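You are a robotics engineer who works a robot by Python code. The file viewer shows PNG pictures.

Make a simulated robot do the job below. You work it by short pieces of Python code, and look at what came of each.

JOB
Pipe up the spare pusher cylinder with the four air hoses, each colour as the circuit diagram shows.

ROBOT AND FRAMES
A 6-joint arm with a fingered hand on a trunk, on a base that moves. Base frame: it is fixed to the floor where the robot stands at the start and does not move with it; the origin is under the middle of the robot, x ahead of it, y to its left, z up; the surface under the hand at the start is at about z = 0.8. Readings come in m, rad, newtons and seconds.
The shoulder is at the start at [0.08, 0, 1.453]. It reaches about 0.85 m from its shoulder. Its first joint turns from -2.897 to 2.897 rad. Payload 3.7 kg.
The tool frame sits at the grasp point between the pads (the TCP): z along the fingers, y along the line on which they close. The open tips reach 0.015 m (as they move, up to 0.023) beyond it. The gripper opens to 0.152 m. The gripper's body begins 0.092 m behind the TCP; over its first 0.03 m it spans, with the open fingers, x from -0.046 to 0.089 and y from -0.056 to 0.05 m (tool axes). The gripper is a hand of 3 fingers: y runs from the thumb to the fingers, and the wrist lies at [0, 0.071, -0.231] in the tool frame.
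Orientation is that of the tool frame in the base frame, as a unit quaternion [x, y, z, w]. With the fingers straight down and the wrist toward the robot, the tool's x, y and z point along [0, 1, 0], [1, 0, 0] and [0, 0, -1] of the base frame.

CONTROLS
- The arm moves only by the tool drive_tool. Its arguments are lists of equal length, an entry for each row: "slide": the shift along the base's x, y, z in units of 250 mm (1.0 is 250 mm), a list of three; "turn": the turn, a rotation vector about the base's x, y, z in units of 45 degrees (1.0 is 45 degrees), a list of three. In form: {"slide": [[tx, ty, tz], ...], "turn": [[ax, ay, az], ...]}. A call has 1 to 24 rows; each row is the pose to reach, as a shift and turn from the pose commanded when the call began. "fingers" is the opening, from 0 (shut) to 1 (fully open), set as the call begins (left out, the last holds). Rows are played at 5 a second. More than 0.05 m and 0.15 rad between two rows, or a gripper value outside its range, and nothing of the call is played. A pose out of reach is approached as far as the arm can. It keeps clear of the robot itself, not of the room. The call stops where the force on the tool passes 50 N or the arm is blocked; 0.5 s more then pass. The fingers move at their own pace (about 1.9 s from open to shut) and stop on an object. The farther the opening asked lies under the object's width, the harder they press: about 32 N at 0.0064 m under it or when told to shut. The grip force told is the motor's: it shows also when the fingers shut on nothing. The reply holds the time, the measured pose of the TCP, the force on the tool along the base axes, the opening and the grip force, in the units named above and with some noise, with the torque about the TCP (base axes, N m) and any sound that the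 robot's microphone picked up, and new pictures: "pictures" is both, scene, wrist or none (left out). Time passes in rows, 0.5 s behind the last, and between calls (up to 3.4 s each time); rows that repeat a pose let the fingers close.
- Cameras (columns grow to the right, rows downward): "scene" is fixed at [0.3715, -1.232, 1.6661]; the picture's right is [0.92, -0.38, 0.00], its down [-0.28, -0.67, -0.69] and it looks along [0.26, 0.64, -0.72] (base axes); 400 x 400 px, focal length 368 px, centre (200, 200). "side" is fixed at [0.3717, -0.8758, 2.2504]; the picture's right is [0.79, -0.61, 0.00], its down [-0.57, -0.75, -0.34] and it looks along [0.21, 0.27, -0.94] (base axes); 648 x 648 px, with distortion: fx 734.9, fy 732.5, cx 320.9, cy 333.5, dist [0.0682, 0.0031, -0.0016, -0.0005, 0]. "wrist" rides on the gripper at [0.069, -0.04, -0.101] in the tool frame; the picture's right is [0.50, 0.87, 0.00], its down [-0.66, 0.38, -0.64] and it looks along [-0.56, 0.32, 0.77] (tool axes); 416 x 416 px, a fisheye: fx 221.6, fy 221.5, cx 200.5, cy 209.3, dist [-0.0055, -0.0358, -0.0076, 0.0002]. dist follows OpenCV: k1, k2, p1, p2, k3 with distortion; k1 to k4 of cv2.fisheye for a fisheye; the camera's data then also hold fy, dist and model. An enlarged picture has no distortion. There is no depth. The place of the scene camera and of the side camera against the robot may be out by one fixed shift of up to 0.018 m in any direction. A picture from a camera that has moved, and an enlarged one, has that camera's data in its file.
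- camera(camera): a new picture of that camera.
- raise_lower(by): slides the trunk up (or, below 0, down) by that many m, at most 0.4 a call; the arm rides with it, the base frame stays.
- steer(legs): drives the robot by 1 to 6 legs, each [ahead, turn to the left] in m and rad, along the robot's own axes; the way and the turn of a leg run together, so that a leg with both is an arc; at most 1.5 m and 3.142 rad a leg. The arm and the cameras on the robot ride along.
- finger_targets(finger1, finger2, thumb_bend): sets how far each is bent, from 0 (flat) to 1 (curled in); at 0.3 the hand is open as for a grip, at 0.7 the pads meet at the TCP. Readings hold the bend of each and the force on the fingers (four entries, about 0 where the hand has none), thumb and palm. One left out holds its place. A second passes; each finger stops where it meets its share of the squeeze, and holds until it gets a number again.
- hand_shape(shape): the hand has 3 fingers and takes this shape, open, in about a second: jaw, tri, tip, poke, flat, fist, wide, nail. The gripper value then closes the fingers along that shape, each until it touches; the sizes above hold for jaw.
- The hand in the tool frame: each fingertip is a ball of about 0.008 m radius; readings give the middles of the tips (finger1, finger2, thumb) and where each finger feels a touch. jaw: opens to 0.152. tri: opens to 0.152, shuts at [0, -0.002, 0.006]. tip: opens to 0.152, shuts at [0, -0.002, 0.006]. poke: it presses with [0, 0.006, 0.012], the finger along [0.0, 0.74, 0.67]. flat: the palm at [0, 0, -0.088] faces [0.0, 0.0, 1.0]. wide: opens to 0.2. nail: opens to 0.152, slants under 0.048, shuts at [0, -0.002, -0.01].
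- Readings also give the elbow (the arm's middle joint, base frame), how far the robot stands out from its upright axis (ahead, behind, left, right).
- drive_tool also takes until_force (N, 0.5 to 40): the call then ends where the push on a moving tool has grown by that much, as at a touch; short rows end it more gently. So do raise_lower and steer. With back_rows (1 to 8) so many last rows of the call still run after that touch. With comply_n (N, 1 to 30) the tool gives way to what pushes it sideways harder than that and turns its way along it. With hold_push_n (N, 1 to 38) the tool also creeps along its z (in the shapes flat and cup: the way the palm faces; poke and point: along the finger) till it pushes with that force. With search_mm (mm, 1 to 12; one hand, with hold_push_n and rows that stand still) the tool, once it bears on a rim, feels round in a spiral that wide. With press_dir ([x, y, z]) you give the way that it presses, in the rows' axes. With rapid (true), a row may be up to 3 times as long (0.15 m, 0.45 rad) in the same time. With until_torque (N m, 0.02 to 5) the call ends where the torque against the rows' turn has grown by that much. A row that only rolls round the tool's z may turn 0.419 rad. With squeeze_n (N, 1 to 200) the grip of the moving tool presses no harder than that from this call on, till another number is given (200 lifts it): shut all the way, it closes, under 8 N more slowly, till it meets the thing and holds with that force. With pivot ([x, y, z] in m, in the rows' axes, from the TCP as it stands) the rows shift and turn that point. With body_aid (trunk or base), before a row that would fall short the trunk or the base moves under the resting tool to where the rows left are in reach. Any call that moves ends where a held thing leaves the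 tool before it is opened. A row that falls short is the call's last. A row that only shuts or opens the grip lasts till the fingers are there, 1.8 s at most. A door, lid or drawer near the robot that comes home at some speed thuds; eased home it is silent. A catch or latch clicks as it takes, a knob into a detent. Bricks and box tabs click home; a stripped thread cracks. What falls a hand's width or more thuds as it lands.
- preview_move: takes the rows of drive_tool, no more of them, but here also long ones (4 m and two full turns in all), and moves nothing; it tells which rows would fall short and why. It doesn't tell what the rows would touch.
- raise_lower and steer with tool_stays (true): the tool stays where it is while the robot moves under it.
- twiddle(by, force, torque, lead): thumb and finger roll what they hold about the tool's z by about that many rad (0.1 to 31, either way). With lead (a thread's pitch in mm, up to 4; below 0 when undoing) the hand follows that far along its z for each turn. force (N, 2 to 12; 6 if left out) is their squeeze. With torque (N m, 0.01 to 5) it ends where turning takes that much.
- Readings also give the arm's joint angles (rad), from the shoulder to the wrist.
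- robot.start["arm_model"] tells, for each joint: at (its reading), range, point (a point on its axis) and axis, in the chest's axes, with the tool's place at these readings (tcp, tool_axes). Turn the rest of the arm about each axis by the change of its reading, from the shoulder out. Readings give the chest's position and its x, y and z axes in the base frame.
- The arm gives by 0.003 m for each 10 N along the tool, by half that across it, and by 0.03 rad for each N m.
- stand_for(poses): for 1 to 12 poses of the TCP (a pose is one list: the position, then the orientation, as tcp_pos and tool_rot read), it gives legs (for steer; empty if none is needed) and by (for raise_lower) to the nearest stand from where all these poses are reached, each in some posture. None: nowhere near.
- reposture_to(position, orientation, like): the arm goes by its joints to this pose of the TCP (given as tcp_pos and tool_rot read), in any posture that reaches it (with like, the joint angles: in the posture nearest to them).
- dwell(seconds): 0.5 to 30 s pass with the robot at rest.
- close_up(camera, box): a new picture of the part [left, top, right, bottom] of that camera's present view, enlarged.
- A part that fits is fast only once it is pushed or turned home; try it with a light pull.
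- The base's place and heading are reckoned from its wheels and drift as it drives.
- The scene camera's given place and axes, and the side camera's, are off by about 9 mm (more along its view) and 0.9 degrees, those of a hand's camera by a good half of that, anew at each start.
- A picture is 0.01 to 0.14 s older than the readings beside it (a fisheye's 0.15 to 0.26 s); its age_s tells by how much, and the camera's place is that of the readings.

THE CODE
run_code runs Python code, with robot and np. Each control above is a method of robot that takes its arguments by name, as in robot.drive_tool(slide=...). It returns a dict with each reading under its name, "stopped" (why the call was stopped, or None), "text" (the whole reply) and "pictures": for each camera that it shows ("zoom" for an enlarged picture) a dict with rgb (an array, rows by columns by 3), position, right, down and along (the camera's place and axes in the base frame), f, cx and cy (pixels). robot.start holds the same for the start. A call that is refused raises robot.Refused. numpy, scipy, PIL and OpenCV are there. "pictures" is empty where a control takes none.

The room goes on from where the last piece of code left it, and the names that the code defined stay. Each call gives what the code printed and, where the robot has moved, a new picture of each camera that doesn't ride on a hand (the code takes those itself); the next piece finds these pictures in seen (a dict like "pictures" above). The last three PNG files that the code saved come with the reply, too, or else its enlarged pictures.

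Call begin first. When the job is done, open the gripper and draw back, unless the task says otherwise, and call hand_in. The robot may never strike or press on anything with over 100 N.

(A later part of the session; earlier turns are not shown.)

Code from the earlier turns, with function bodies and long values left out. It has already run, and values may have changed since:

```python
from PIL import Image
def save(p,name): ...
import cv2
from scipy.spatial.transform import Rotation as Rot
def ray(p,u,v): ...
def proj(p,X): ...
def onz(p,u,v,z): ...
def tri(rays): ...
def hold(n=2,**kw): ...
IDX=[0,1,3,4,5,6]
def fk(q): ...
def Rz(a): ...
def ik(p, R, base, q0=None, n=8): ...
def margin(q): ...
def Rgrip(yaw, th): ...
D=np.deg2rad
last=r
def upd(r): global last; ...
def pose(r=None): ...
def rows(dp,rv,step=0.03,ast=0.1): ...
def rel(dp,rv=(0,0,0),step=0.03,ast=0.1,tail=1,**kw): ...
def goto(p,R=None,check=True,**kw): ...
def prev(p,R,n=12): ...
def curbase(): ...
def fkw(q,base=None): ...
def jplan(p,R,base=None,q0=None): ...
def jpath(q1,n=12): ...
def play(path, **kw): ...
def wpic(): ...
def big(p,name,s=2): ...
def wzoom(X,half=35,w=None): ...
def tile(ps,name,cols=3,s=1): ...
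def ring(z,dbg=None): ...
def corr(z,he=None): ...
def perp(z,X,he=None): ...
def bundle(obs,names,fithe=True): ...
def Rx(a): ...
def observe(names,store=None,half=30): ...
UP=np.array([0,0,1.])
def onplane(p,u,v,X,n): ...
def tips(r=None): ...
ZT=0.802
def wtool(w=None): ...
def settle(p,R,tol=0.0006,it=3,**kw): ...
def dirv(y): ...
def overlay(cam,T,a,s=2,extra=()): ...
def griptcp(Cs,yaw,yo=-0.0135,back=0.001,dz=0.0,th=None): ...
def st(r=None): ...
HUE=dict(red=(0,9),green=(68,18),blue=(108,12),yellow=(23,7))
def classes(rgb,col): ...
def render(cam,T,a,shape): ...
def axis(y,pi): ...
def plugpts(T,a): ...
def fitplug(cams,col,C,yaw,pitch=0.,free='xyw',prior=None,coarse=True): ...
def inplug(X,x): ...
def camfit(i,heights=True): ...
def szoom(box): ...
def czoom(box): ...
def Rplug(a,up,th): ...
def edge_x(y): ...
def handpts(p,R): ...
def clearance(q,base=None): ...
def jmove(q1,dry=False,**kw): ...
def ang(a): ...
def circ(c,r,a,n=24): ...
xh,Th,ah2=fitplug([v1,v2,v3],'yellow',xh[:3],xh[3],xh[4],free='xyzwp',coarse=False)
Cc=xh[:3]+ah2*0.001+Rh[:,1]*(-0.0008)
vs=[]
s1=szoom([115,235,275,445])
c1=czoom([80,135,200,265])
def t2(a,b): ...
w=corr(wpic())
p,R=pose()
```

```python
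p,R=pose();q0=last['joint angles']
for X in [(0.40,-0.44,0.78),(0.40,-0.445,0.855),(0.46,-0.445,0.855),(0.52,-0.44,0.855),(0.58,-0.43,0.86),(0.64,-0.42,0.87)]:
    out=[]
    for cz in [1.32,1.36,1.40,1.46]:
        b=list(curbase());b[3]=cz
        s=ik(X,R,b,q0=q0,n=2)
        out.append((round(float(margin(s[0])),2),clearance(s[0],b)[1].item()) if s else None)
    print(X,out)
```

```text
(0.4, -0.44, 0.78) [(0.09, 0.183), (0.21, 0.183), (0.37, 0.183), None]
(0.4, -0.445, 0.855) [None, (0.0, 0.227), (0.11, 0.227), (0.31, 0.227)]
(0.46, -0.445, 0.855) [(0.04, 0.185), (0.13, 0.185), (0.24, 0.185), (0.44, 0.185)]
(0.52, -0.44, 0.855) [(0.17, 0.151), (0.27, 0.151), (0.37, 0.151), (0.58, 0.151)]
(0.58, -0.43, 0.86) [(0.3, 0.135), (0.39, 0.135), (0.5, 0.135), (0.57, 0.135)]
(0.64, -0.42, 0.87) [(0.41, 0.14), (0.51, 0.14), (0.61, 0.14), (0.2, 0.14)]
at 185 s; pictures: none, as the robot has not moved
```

```python
BOX=[115,235,315,445]
fr=[]
rel((-0.014,-0.003,0),step=0.003)
for i in range(4):
    r=upd(robot.raise_lower(by=0.03,until_force=10)); 
    print(r['tcp_pos'],r['chest position']); fr.append(szoom(BOX))
tile(fr,'a.png',2,0.8)
```

```text
[0.4027, -0.4393, 0.7411] [0.1156, -0.0767, 1.3534]
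[0.402, -0.4398, 0.7718] [0.1145, -0.0788, 1.3843]
[0.4029, -0.44, 0.8011] [0.1163, -0.0774, 1.4122]
[0.4021, -0.4397, 0.8295] [0.1161, -0.0781, 1.4443]
at 198 s; pictures: scene, side, a.png
```

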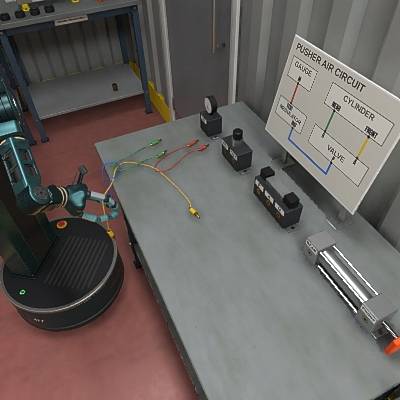

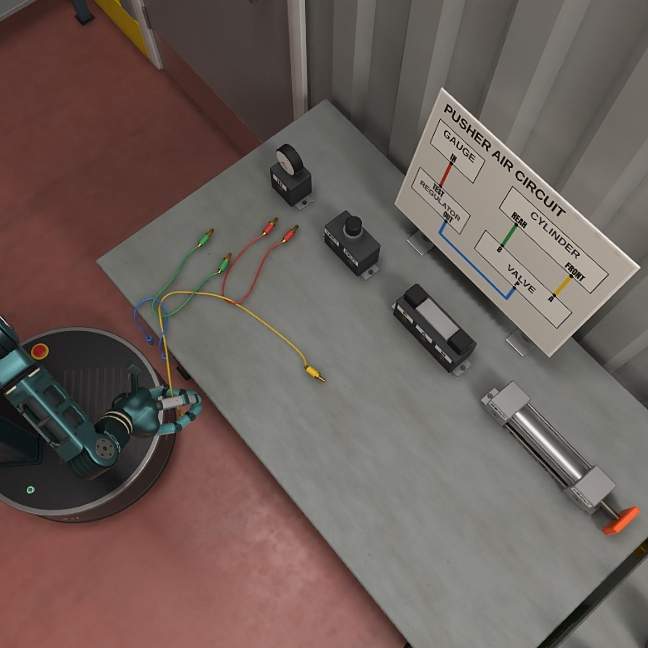

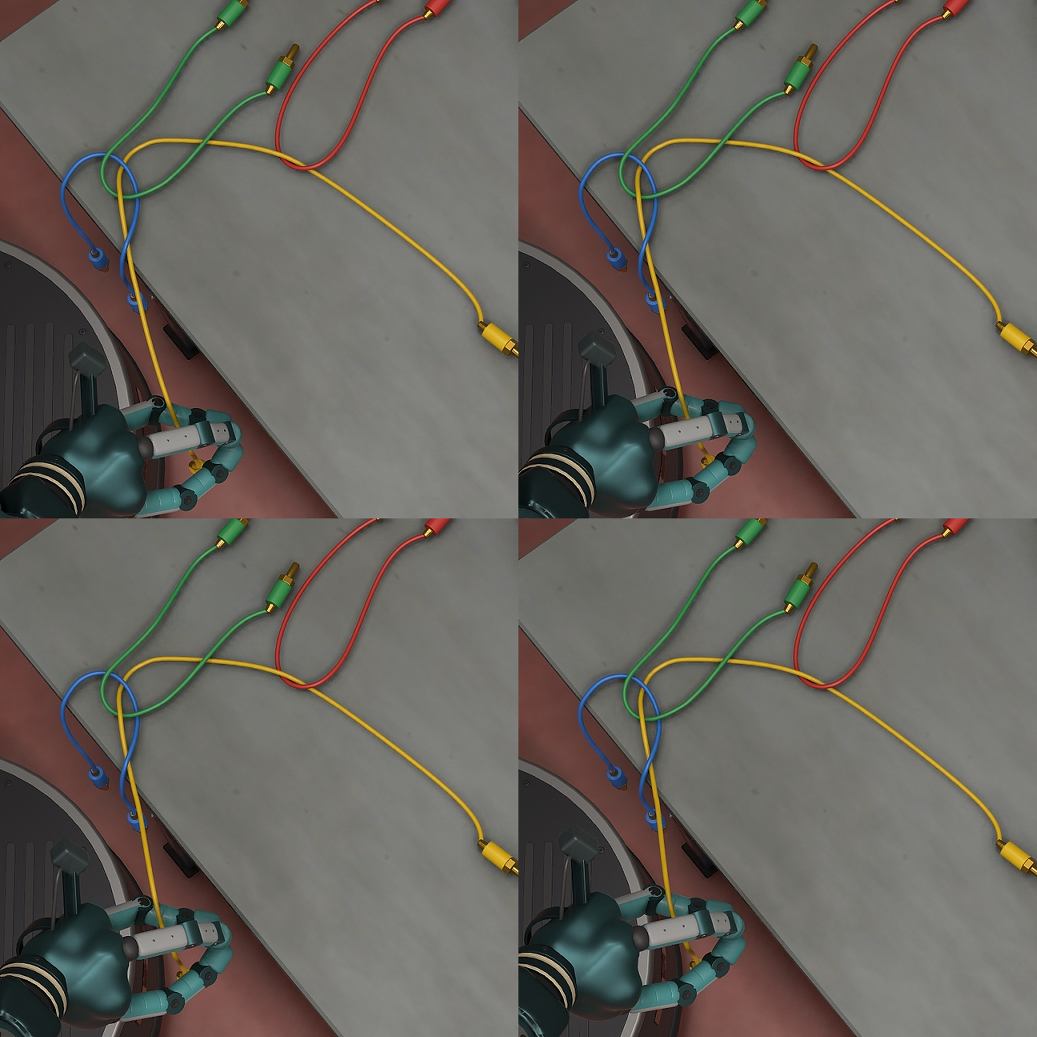

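```python
fr=[]
rel((0.012,0,0.012),step=0.003)
for i in range(4):
    r=rel((0.025,0.006,0),step=0.003); print(r['tcp_pos'],r['ft_force']); fr.append(szoom(BOX))
tile(fr,'a.png',2,0.8)
tile([czoom([80,135,200,265])],'b.png',1,2)
```

```text
[0.4378, -0.4325, 0.8428] [-0.2, -0.2, -0.8]
[0.4638, -0.4277, 0.8442] [-0.2, -0.4, -0.5]
[0.4889, -0.4214, 0.8434] [-0.3, 0.6, 0.1]
[0.5137, -0.4144, 0.8428] [-1.3, -0.4, -1.4]
at 209 s; pictures: scene, side, a.png, b.png
```

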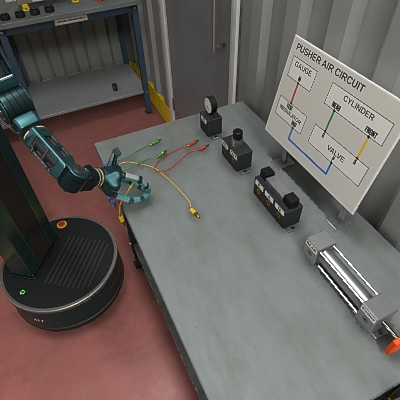

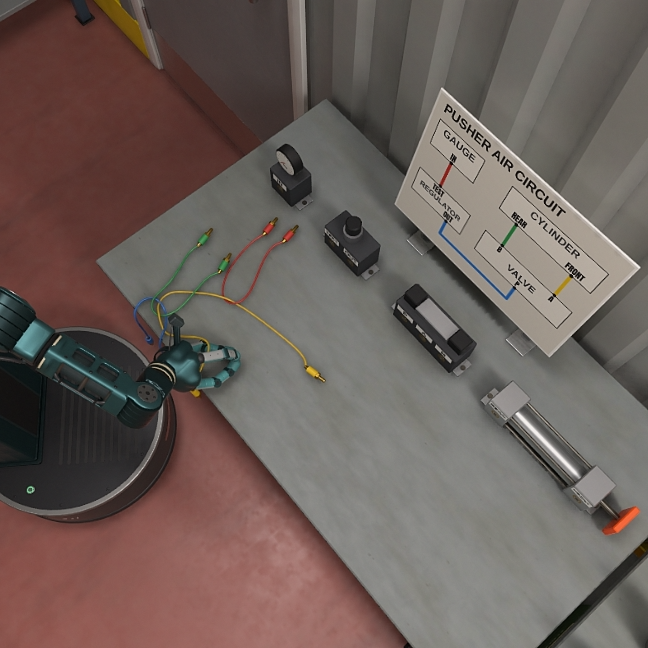

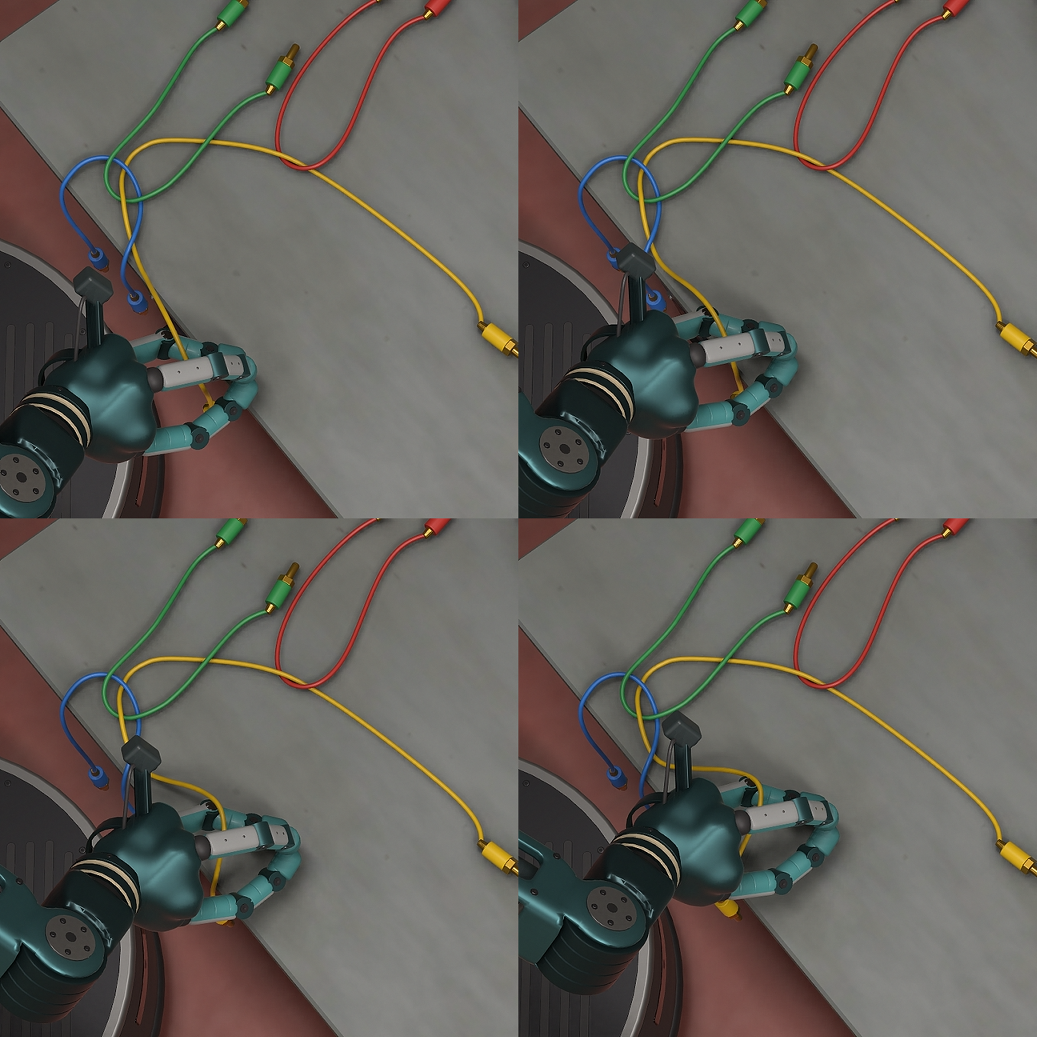

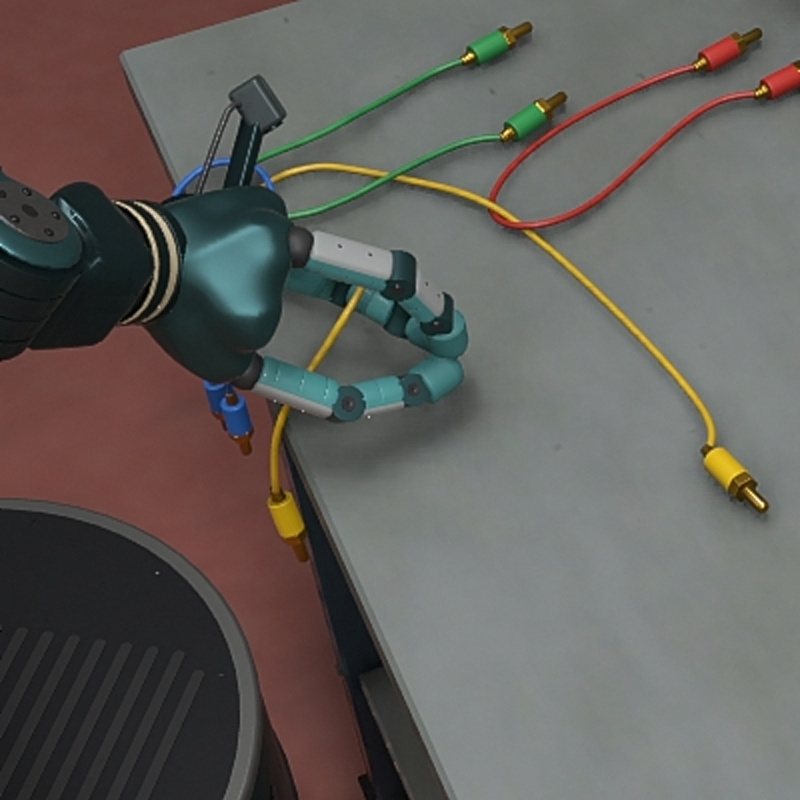

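```python
fr=[]
for i in range(4):
    r=rel((0.025,0.0,0.006),step=0.003); print(r['tcp_pos'],r['ft_force'],r['joint angles']); fr.append(czoom([80,135,200,265]))
tile(fr,'a.png',2,1.25)
save(szoom(BOX),'b.png')
```

```text
[0.5387, -0.4156, 0.8489] [-1.1, 0.3, 0.2] [0.501, 0.276, 0.0, 0.909, 0.92, -1.438, -0.239]
[0.5637, -0.4153, 0.8529] [0.0, 0.3, -1.4] [0.442, 0.312, 0.0, 0.88, 0.935, -1.398, -0.202]
[0.5893, -0.4154, 0.8615] [-2.1, 0.0, -1.0] [0.387, 0.356, 0.0, 0.834, 0.951, -1.356, -0.175]
[0.6151, -0.4145, 0.8677] [0.3, 1.0, -1.3] [0.333, 0.41, 0.0, 0.766, 0.967, -1.309, -0.155]
at 219 s; pictures: scene, side, a.png, b.png
```

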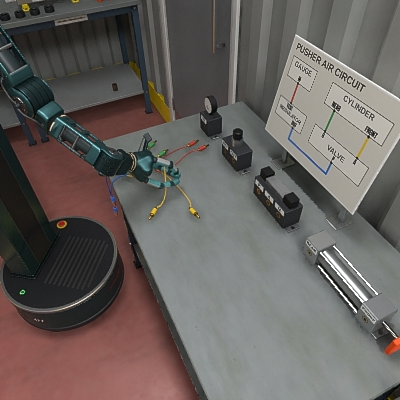

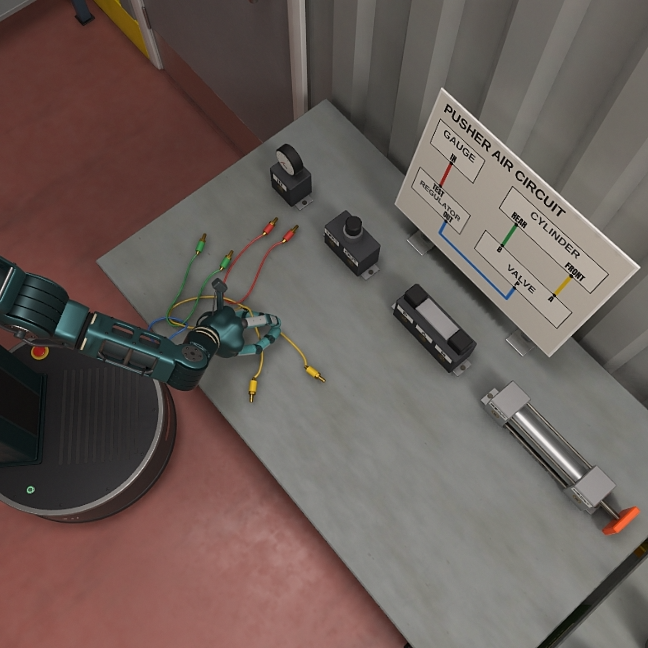

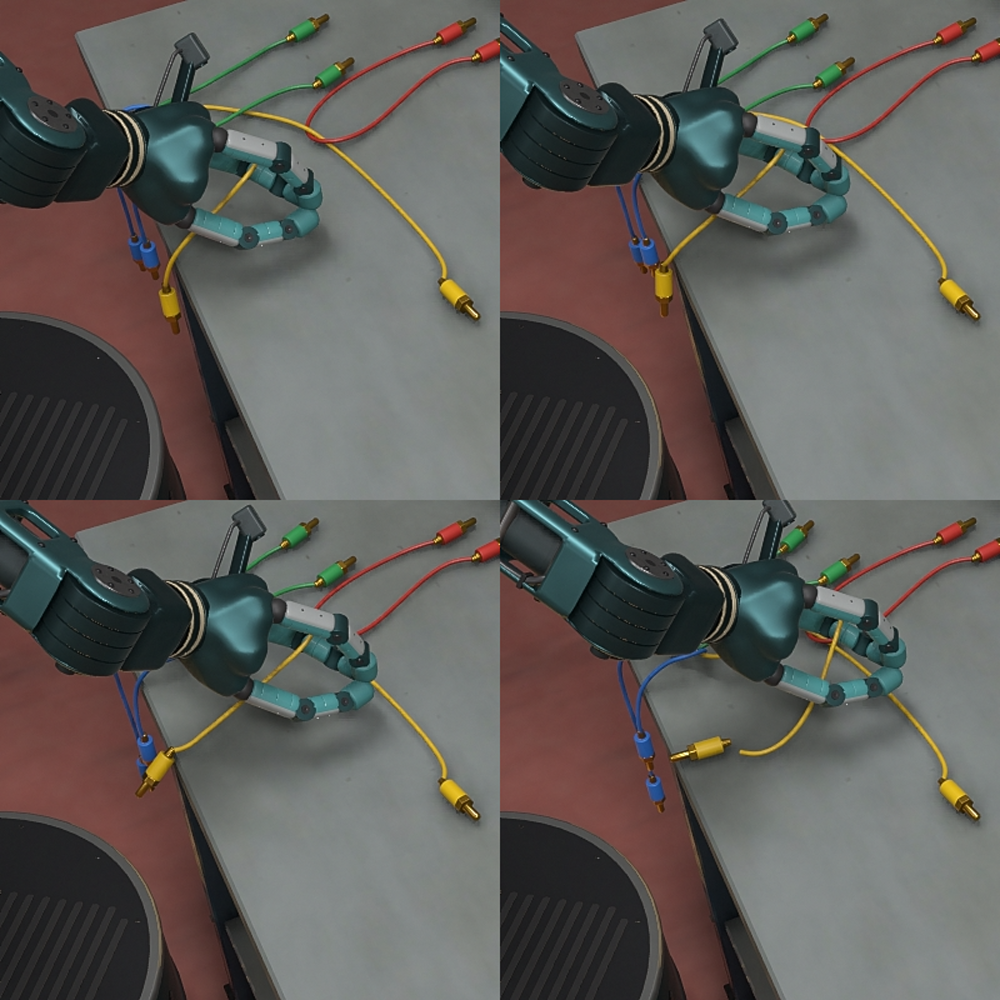

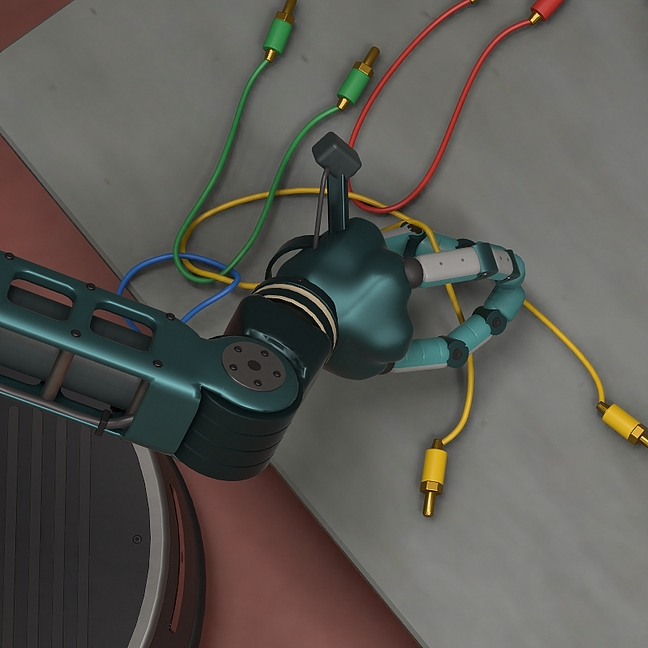

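```python
rel((0.0,-0.01,0.012),step=0.004)
r=upd(robot.raise_lower(by=-0.10,tool_stays=True));print(r['tcp_pos'],r['joint angles'])
hold(5,fingers=0.35);hold(5,fingers=0.6)
fr=[czoom([80,135,200,265])]
p,R=pose();ax=np.cross(R[:,2],-UP);ax/=np.linalg.norm(ax)
R2=Rot.from_rotvec(ax*D(35)).as_matrix()@R
print(jplan(p+[-0.02,0,0],R2))
goto(p+[-0.02,0,0],R2,step=0.005,ast=0.04);print(last['joint angles'])
fr.append(czoom([80,135,200,265]))
tile(fr,'a.png',2,1.6);big(wpic(),'b.png')
```

```text
[0.6148, -0.426, 0.8775] [0.349, 0.321, 0.0, 1.351, 0.92, -1.614, 0.237]
[ 0.2277  0.6038  0.      1.1582  0.6417 -1.9875  0.7008]
[0.23, 0.604, 0.0, 1.164, 0.646, -1.995, 0.698]
at 230 s; pictures: scene, side, a.png, b.png
```

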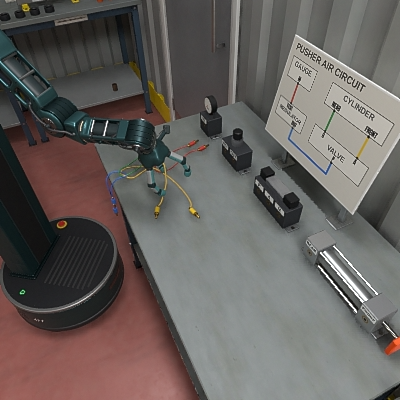

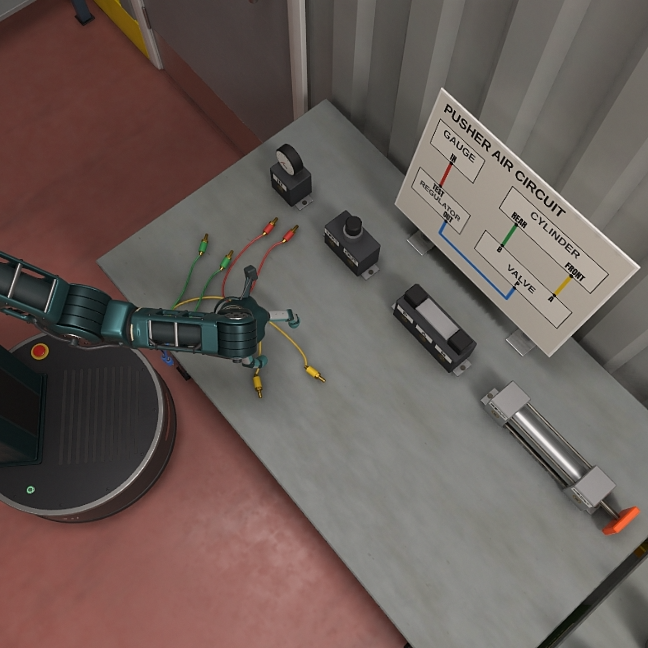

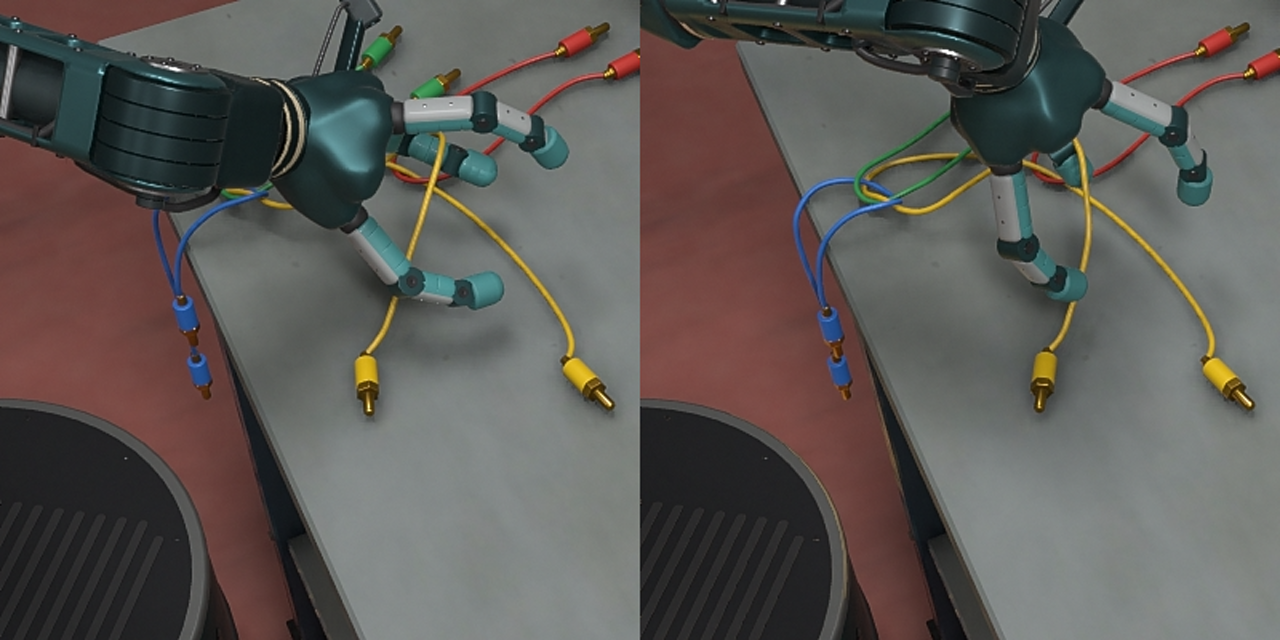

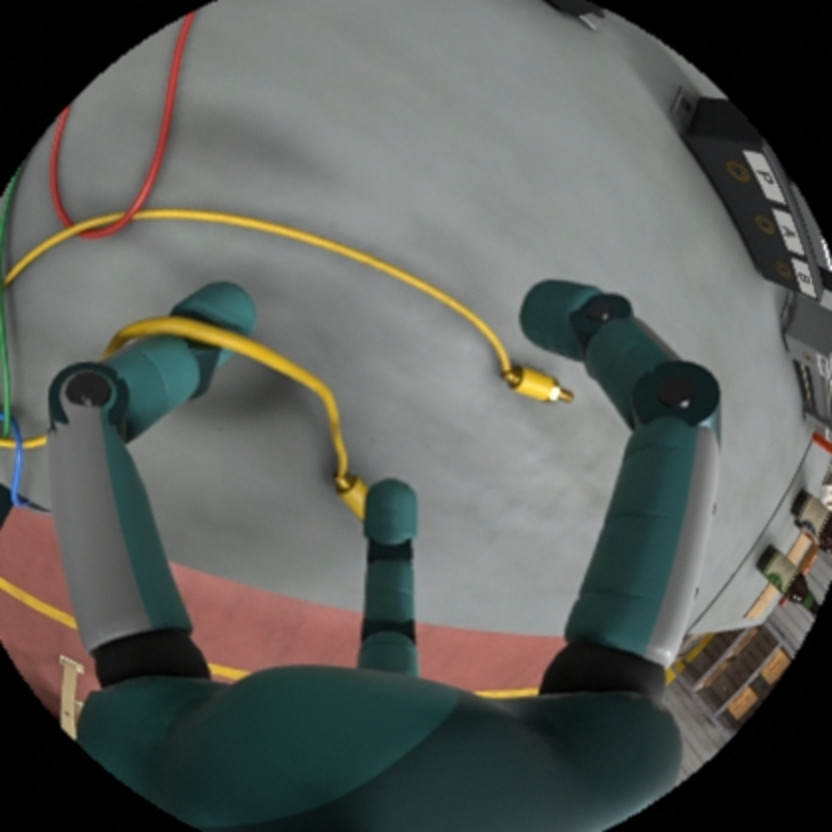

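```python
r=upd(robot.raise_lower(by=0.05,tool_stays=True));print(r['tcp_pos'],r['joint angles'])
fr=[]
for i in range(2):
    rel((-0.025,0.0,0.003),step=0.004);upd(robot.dwell(seconds=0.5));fr.append(czoom([80,135,200,265]));print(last['tcp_pos'],last['joint angles'])
tile(fr,'a.png',2,1.6);big(wpic(),'b.png')
```

```text
[0.5944, -0.4254, 0.8782] [0.23, 0.607, 0.0, 0.979, 0.606, -1.848, 0.585]
[0.5693, -0.4253, 0.8815] [0.269, 0.538, 0.0, 1.119, 0.611, -1.929, 0.593]
[0.5444, -0.4263, 0.8851] [0.311, 0.482, 0.0, 1.227, 0.614, -1.995, 0.59]
at 236 s; pictures: scene, side, a.png, b.png
```

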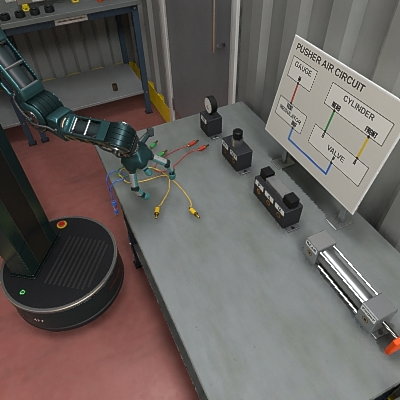

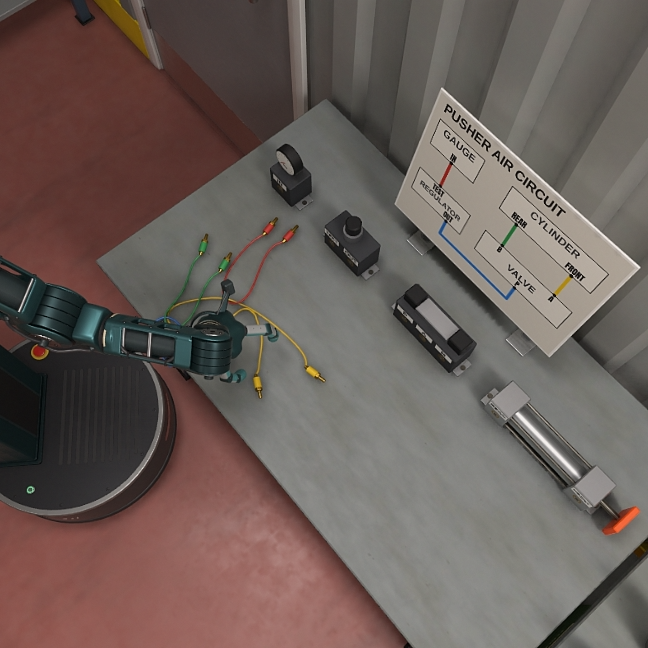

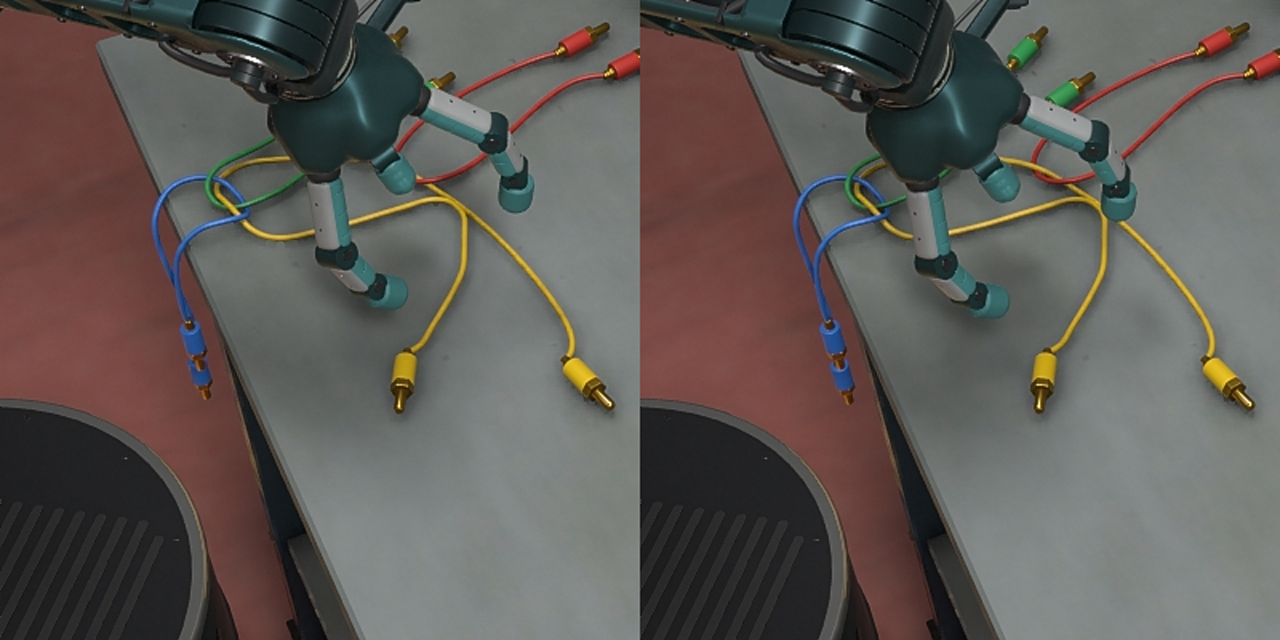

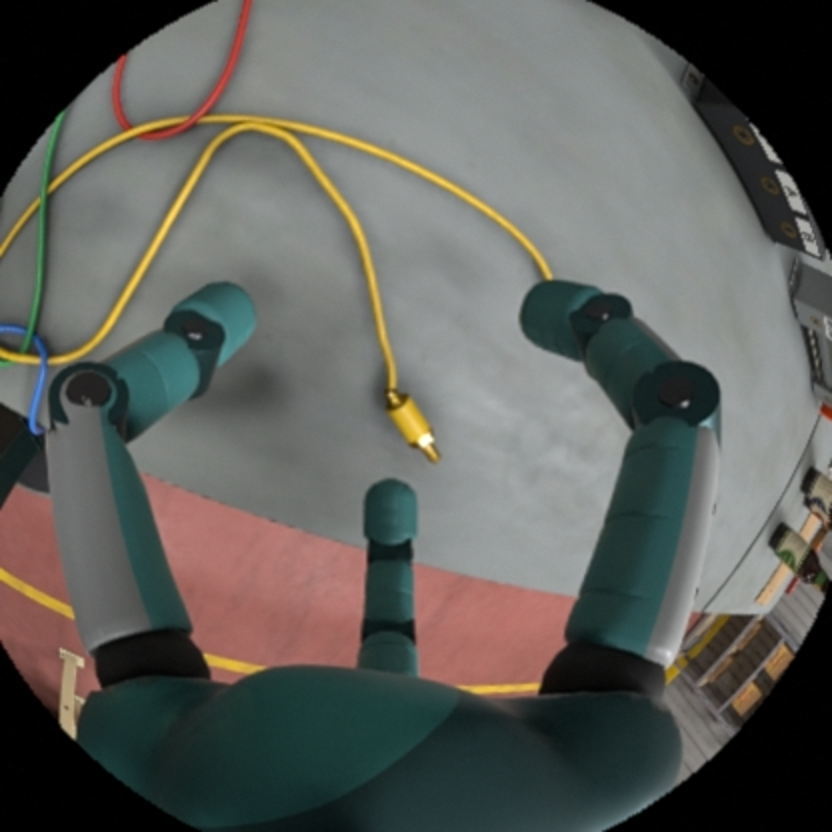

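```python
q=np.array(last['joint angles']);q1=q.copy();q1[5]=-1.7;q1[3]=1.35;q1[0]=0.45
jmove(q1,dry=True);r=jmove(q1,fingers=0.3)
q2=np.array([1.2,0.3,0,1.35,0.65,-1.6,0.0]);jmove(q2,dry=True);r=jmove(q2)
s1=szoom([125,285,225,385]);c1=czoom([85,155,155,225]);tile([s1,cv2.resize(c1['rgb'],None,fx=1.6,fy=1.6,interpolation=cv2.INTER_CUBIC)],'a.png')
```

```text
[ 0.5468 -0.4473  0.8914] (np.float64(0.076), np.float64(0.234))
[ 0.5485 -0.4684  0.8994] (np.float64(0.084), np.float64(0.239))
[ 0.5489 -0.4896  0.9084] (np.float64(0.093), np.float64(0.244))
[ 0.5481 -0.5109  0.9183] (np.float64(0.101), np.float64(0.249))
[ 0.546  -0.5321  0.9292] (np.float64(0.11), np.float64(0.253))
[ 0.5425 -0.5532  0.9411] (np.float64(0.12), np.float64(0.257))
[ 0.4905 -0.5853  0.9305] (np.float64(0.108), np.float64(0.258))
[ 0.4354 -0.6106  0.9217] (np.float64(0.098), np.float64(0.263))
[ 0.3787 -0.6285  0.9134] (np.float64(0.098), np.float64(0.277))
[ 0.3214 -0.639   0.9054] (np.float64(0.126), np.float64(0.296))
[ 0.2644 -0.6424  0.8978] (np.float64(0.169), np.float64(0.304))
[ 0.2088 -0.6389  0.8906] (np.float64(0.217), np.float64(0.312))
at 241 s; pictures: scene, side, a.png
```

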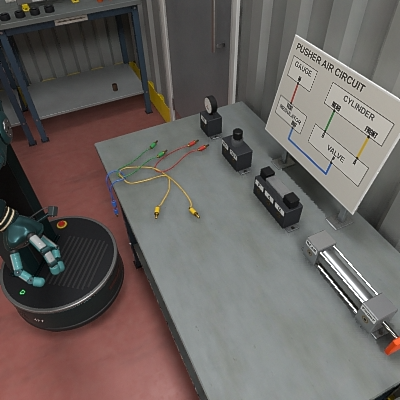

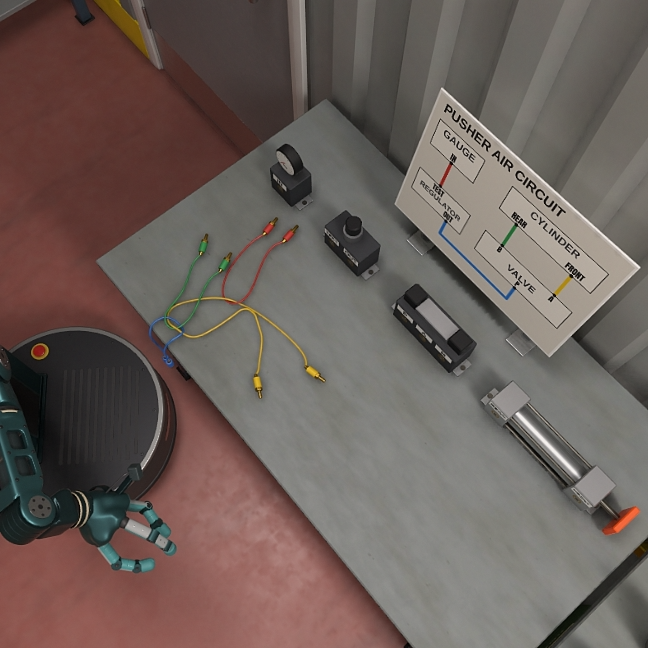

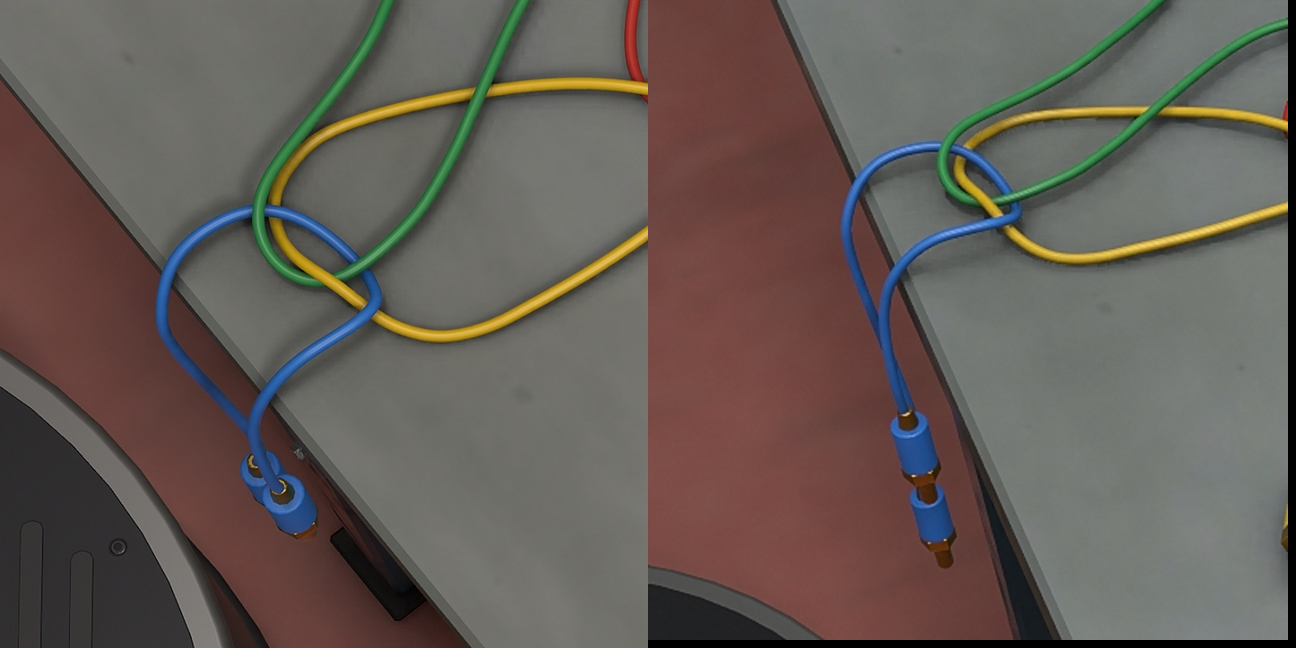

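```python
def t2(a,b): return tri([ray(s1,*a),ray(c1,(b[0]-648)/1.6,b[1]/1.6)])
B2,e=t2((279,486),(906,412));print('near barb',B2,e);T2,e=t2((308,533),(929,500));print('near tip',T2,e)
B1,e=t2((255,460),(925,480));print('far barb',B1,e)
o,d=ray(c1,(946-648)/1.6,566/1.6);X=B1+[0,0,-0.052];print('far tip',o+d*((X-o)@d))
Cb=B2+[0,0,-0.0195]
dn=-UP
def Rside(a,az,th,flip):
    R=Rplug(a,dirv(az),th)
    if flip:  # thumb and fingers swap sides: tool x along the plug
        z=R[:,2];R=Rot.from_rotvec(z*np.pi).as_matrix()@R
    return R
for th in [0,15]:
 for flip in (0,1):
  for az in [150,180,210,240]:
    R=Rside(dn,D(az),D(th),flip);out=[]
    for cz in [1.1,1.25,1.39]:
        b=list(curbase());b[3]=cz
        s=ik(Cb,R,b,n=5)
        if s:
            q=max(s,key=margin);out.append((cz,np.round(q[IDX],2).tolist(),round(float(margin(q)),2)))
    print(th,flip,az,out)
```

```text
near barb [ 0.4159 -0.296   0.7288] [0.001, 0.001]
near tip [ 0.4155 -0.2975  0.6802] [0.001, 0.001]
far barb [ 0.4176 -0.2502  0.6434] [0.0019, 0.0019]
far tip [ 0.4185 -0.2509  0.5908]
0 0 150 [(1.1, [1.0, -0.5, 1.92, 1.54, -1.75, -0.16], 0.25), (1.25, [1.0, -0.25, 1.09, 1.45, -1.71, -0.74], 0.3)]
0 0 180 []
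0 0 210 []
0 0 240 []
0 1 150 [(1.1, [-0.62, -0.64, 1.97, -1.65, -1.27, 0.25], 0.51), (1.25, [-0.62, -0.37, 1.15, -1.8, -1.35, 0.81], 0.66)]
0 1 180 [(1.1, [0.96, -0.55, 1.94, -1.41, 0.86, -0.24], 0.1), (1.25, [0.96, -0.29, 1.11, 2.12, -1.06, 2.25], 0.75)]
0 1 210 [(1.25, [0.99, 0.07, 0.76, 1.69, -1.45, 2.39], 0.56)]
0 1 240 []
15 0 150 [(1.1, [0.94, -0.52, 2.16, 1.38, -1.73, 0.21], 0.28), (1.25, [0.94, -0.38, 1.47, 1.33, -1.61, -0.32], 0.4)]
15 0 180 []
15 0 210 []
15 0 240 []
15 1 150 [(1.1, [-0.57, -0.67, 2.21, -1.37, -1.22, -0.22], 0.35), (1.25, [-0.57, -0.49, 1.53, -1.57, -1.17, 0.33], 0.66)]
15 1 180 [(1.1, [0.88, -0.58, 2.18, -1.89, 0.78, 0.08], 0.18), (1.25, [0.88, -0.43, 1.5, 1.82, -0.76, 2.45], 0.55)]
15 1 210 [(1.25, [0.96, -0.11, 1.26, 1.47, -1.29, 2.59], 0.41)]
15 1 240 [(1.25, [0.8, 0.29, 0.75, 1.32, -1.6, 2.42], 0.41)]
at 241 s; pictures: none, as the robot has not moved
```

```python
r=upd(robot.raise_lower(by=1.24-last['chest position'][2]));print(r['tcp_pos'])
Rb=Rside(dn,D(208),0,1);print(Rb)
pgb=Cb+dn*0.002-Rb@np.array([0,-0.014,0.005])
qg=jplan(pgb,Rb,q0=[0.99,0.07,0,0.76,1.69,-1.45,2.39]);qp=jplan(pgb-Rb[:,2]*0.07,Rb,q0=qg);print(qg,qp)
jmove(qp,dry=True)
path=jpath(qp,24);p0,R0=pose()
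print(robot.preview_move(slide=[((p-p0)/0.25).tolist() for p,R in path],turn=[(Rot.from_matrix(R@R0.T).as_rotvec()/(np.pi/4)).tolist() for p,R in path])['text'])
```

```text
[0.2076, -0.6382, 0.7402]
[[ 0.     -0.4695  0.8829]
 [-0.      0.8829  0.4695]
 [-1.     -0.      0.    ]]
[ 1.0539 -0.003   0.      0.8693  1.6625 -1.4634  2.4322] [ 1.2892  0.1641  0.      0.641   1.5053 -1.6386  2.3738]
[ 0.2098 -0.5936  0.6845] (np.float64(0.16), np.float64(0.224))
[ 0.225  -0.5309  0.6397] (np.float64(0.16), np.float64(0.223))
[ 0.2532 -0.4595  0.6179] (np.float64(0.137), np.float64(0.221))
[ 0.2887 -0.3923  0.625 ] (np.float64(0.106), np.float64(0.22))
[ 0.322  -0.3426  0.6584] (np.float64(0.08), np.float64(0.218))
[ 0.3431 -0.3188  0.7073] (np.float64(0.065), np.float64(0.214))
would fall short: row 24 (row 24: the arm would meet the robot's body; short by 0.009 m and 3.822 rad; another posture of the arm reaches the last pose; with body_aid the robot looks for a place from which the rows are in reach)
fingertips at the last pose, as now bent (base frame): [[0.342, -0.302, 0.679], [0.342, -0.303, 0.733], [0.364, -0.343, 0.706]]
at 244 s; pictures: scene, side
```

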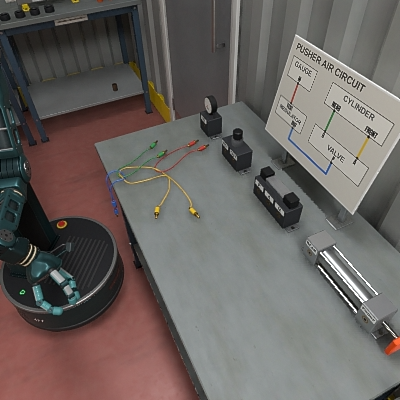

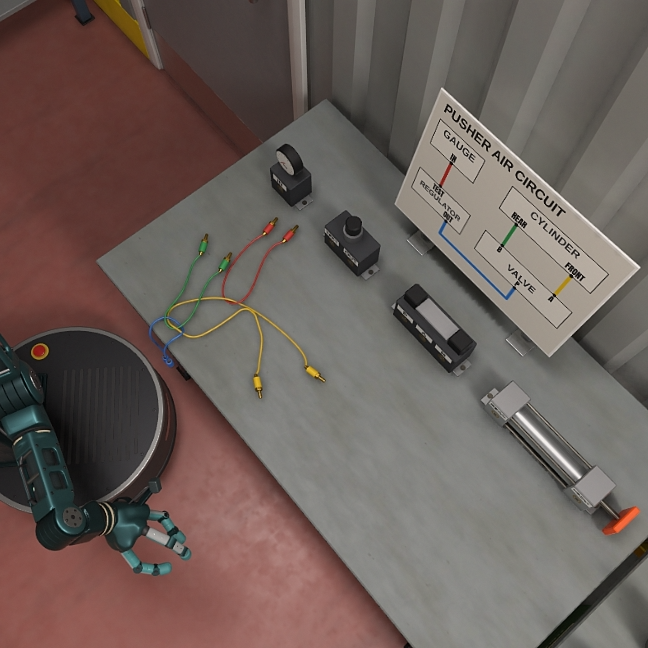

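```python
def play(path,pre=True,**kw):
    i=0;r=last
    while i<len(path):
        p0,R0=pose(); ch=[]
        while i<len(path) and len(ch)<22 and Rot.from_matrix(path[i][1]@R0.T).magnitude()<1.6: ch.append(path[i]);i+=1
        if i>=len(path): ch=ch+[ch[-1]]
        a=dict(slide=[((p-p0)/0.25).tolist() for p,R in ch],turn=[(Rot.from_matrix(R@R0.T).as_rotvec()/(np.pi/4)).tolist() for p,R in ch])
        if pre:
            t=robot.preview_move(**a)['text']
            if 'would fall short' in t: print('PREVIEW',t); return None
        r=upd(robot.drive_tool(**a,**kw))
        if r['stopped']: break
    return r
r=jmove(qp);print(last['tcp_pos'],last['joint angles'],last['elbow'])
upd(robot.finger_targets(finger1=0.685,finger2=0.685,thumb_bend=0.53))
w=wpic();big(w,'b.png')
v1=corr(wzoom(Cb,35,w));Image.fromarray(overlay(v1,Cb+dn*0.0332,dn,2)).save('a.png')
```

```text
[0.3429, -0.3195, 0.7074] [1.286, 0.171, 0.0, 0.632, 1.51, -1.639, 2.372] [0.1515, -0.2103, 0.9123]
at 252 s; pictures: scene, side, b.png, a.png
```

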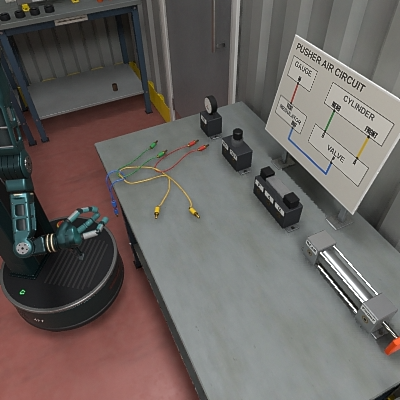

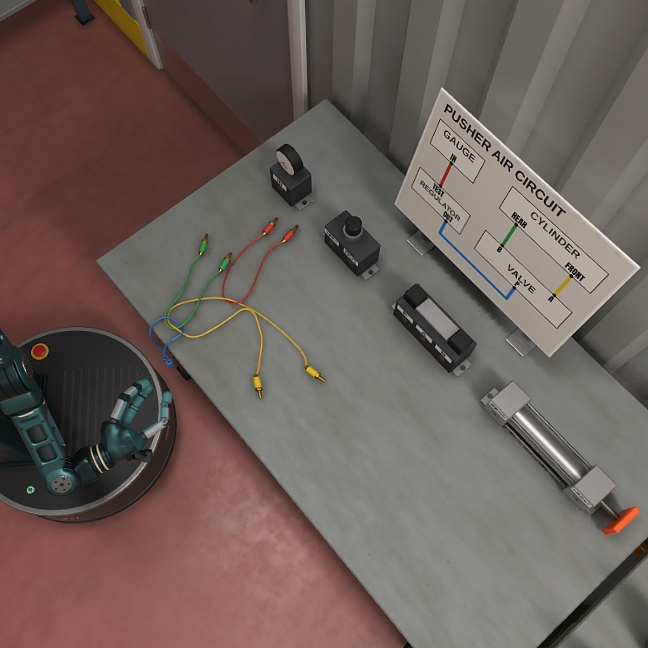

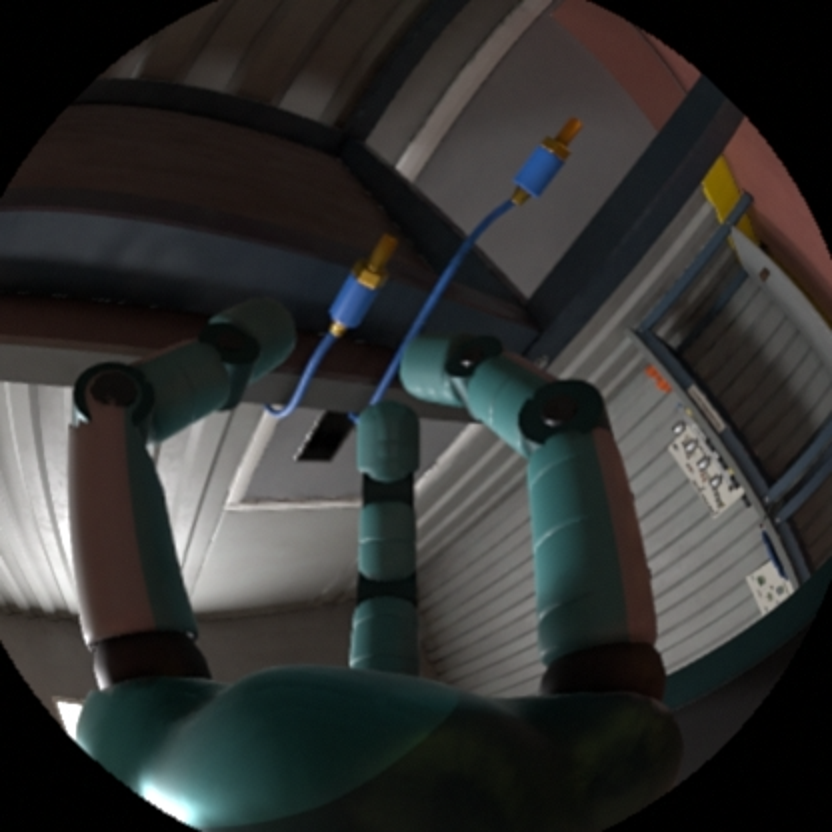

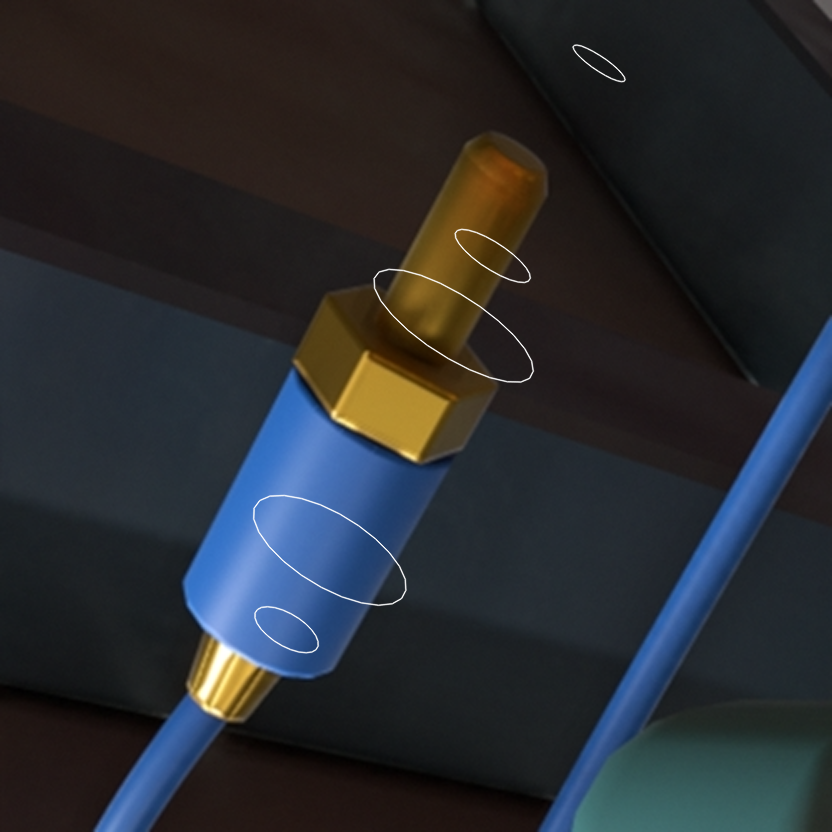

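```python
def classes(rgb,col):
    hsv=cv2.cvtColor(cv2.GaussianBlur(rgb,(0,0),0.7),cv2.COLOR_RGB2HSV).astype(float);h,s,v=hsv[...,0],hsv[...,1],hsv[...,2]
    dh=lambda c:np.abs((h-c+90)%180-90)
    sl=(dh(HUE[col][0])<HUE[col][1])&(s>(70 if col=='blue' else 95))&(v>(68 if col=='blue' else 20))
    br=(dh(20)<11)&(s>95)&(v>30)&(~sl if col!='yellow' else True)
    fin=((dh(90)<8)&(s>50))&~sl
    u=(sl|br).astype(np.uint8)
    return sl.astype(np.float32),br.astype(np.float32),(~fin).astype(np.float32)
def nearest_on(cam,uv,X):
    o,d=ray(cam,*uv);return o+d*((X-o)@d)
C0=nearest_on(v1,(320/2,520/2),Cb+[0,0,0.008]);print(C0)
pgb=C0+dn*0.002-Rb@np.array([0,-0.014,0.005])
settle(pgb-Rb[:,2]*0.03,Rb,step=0.01);upd(robot.dwell(seconds=0.5))
v2=corr(wzoom(C0,48))
xb,Tb,ab=fitplug([v1,v2],'blue',C0,0.,-1.55,free='xyz');print(xb)
xb,Tb,ab=fitplug([v1,v2],'blue',xb[:3],D(-60),-1.53,free='xyzwp',coarse=False);print(xb,ab)
tile([overlay(v,Tb,ab,1.5) for v in (v1,v2)],'a.png')
```

```text
[ 0.4167 -0.2977  0.7181]
[ 0.4137 -0.3003  0.7171  0.     -1.55  ]
[ 0.4141 -0.3002  0.7171 -1.0129 -1.5735] [-0.0014  0.0023 -1.    ]
at 256 s; pictures: scene, side, a.png
```

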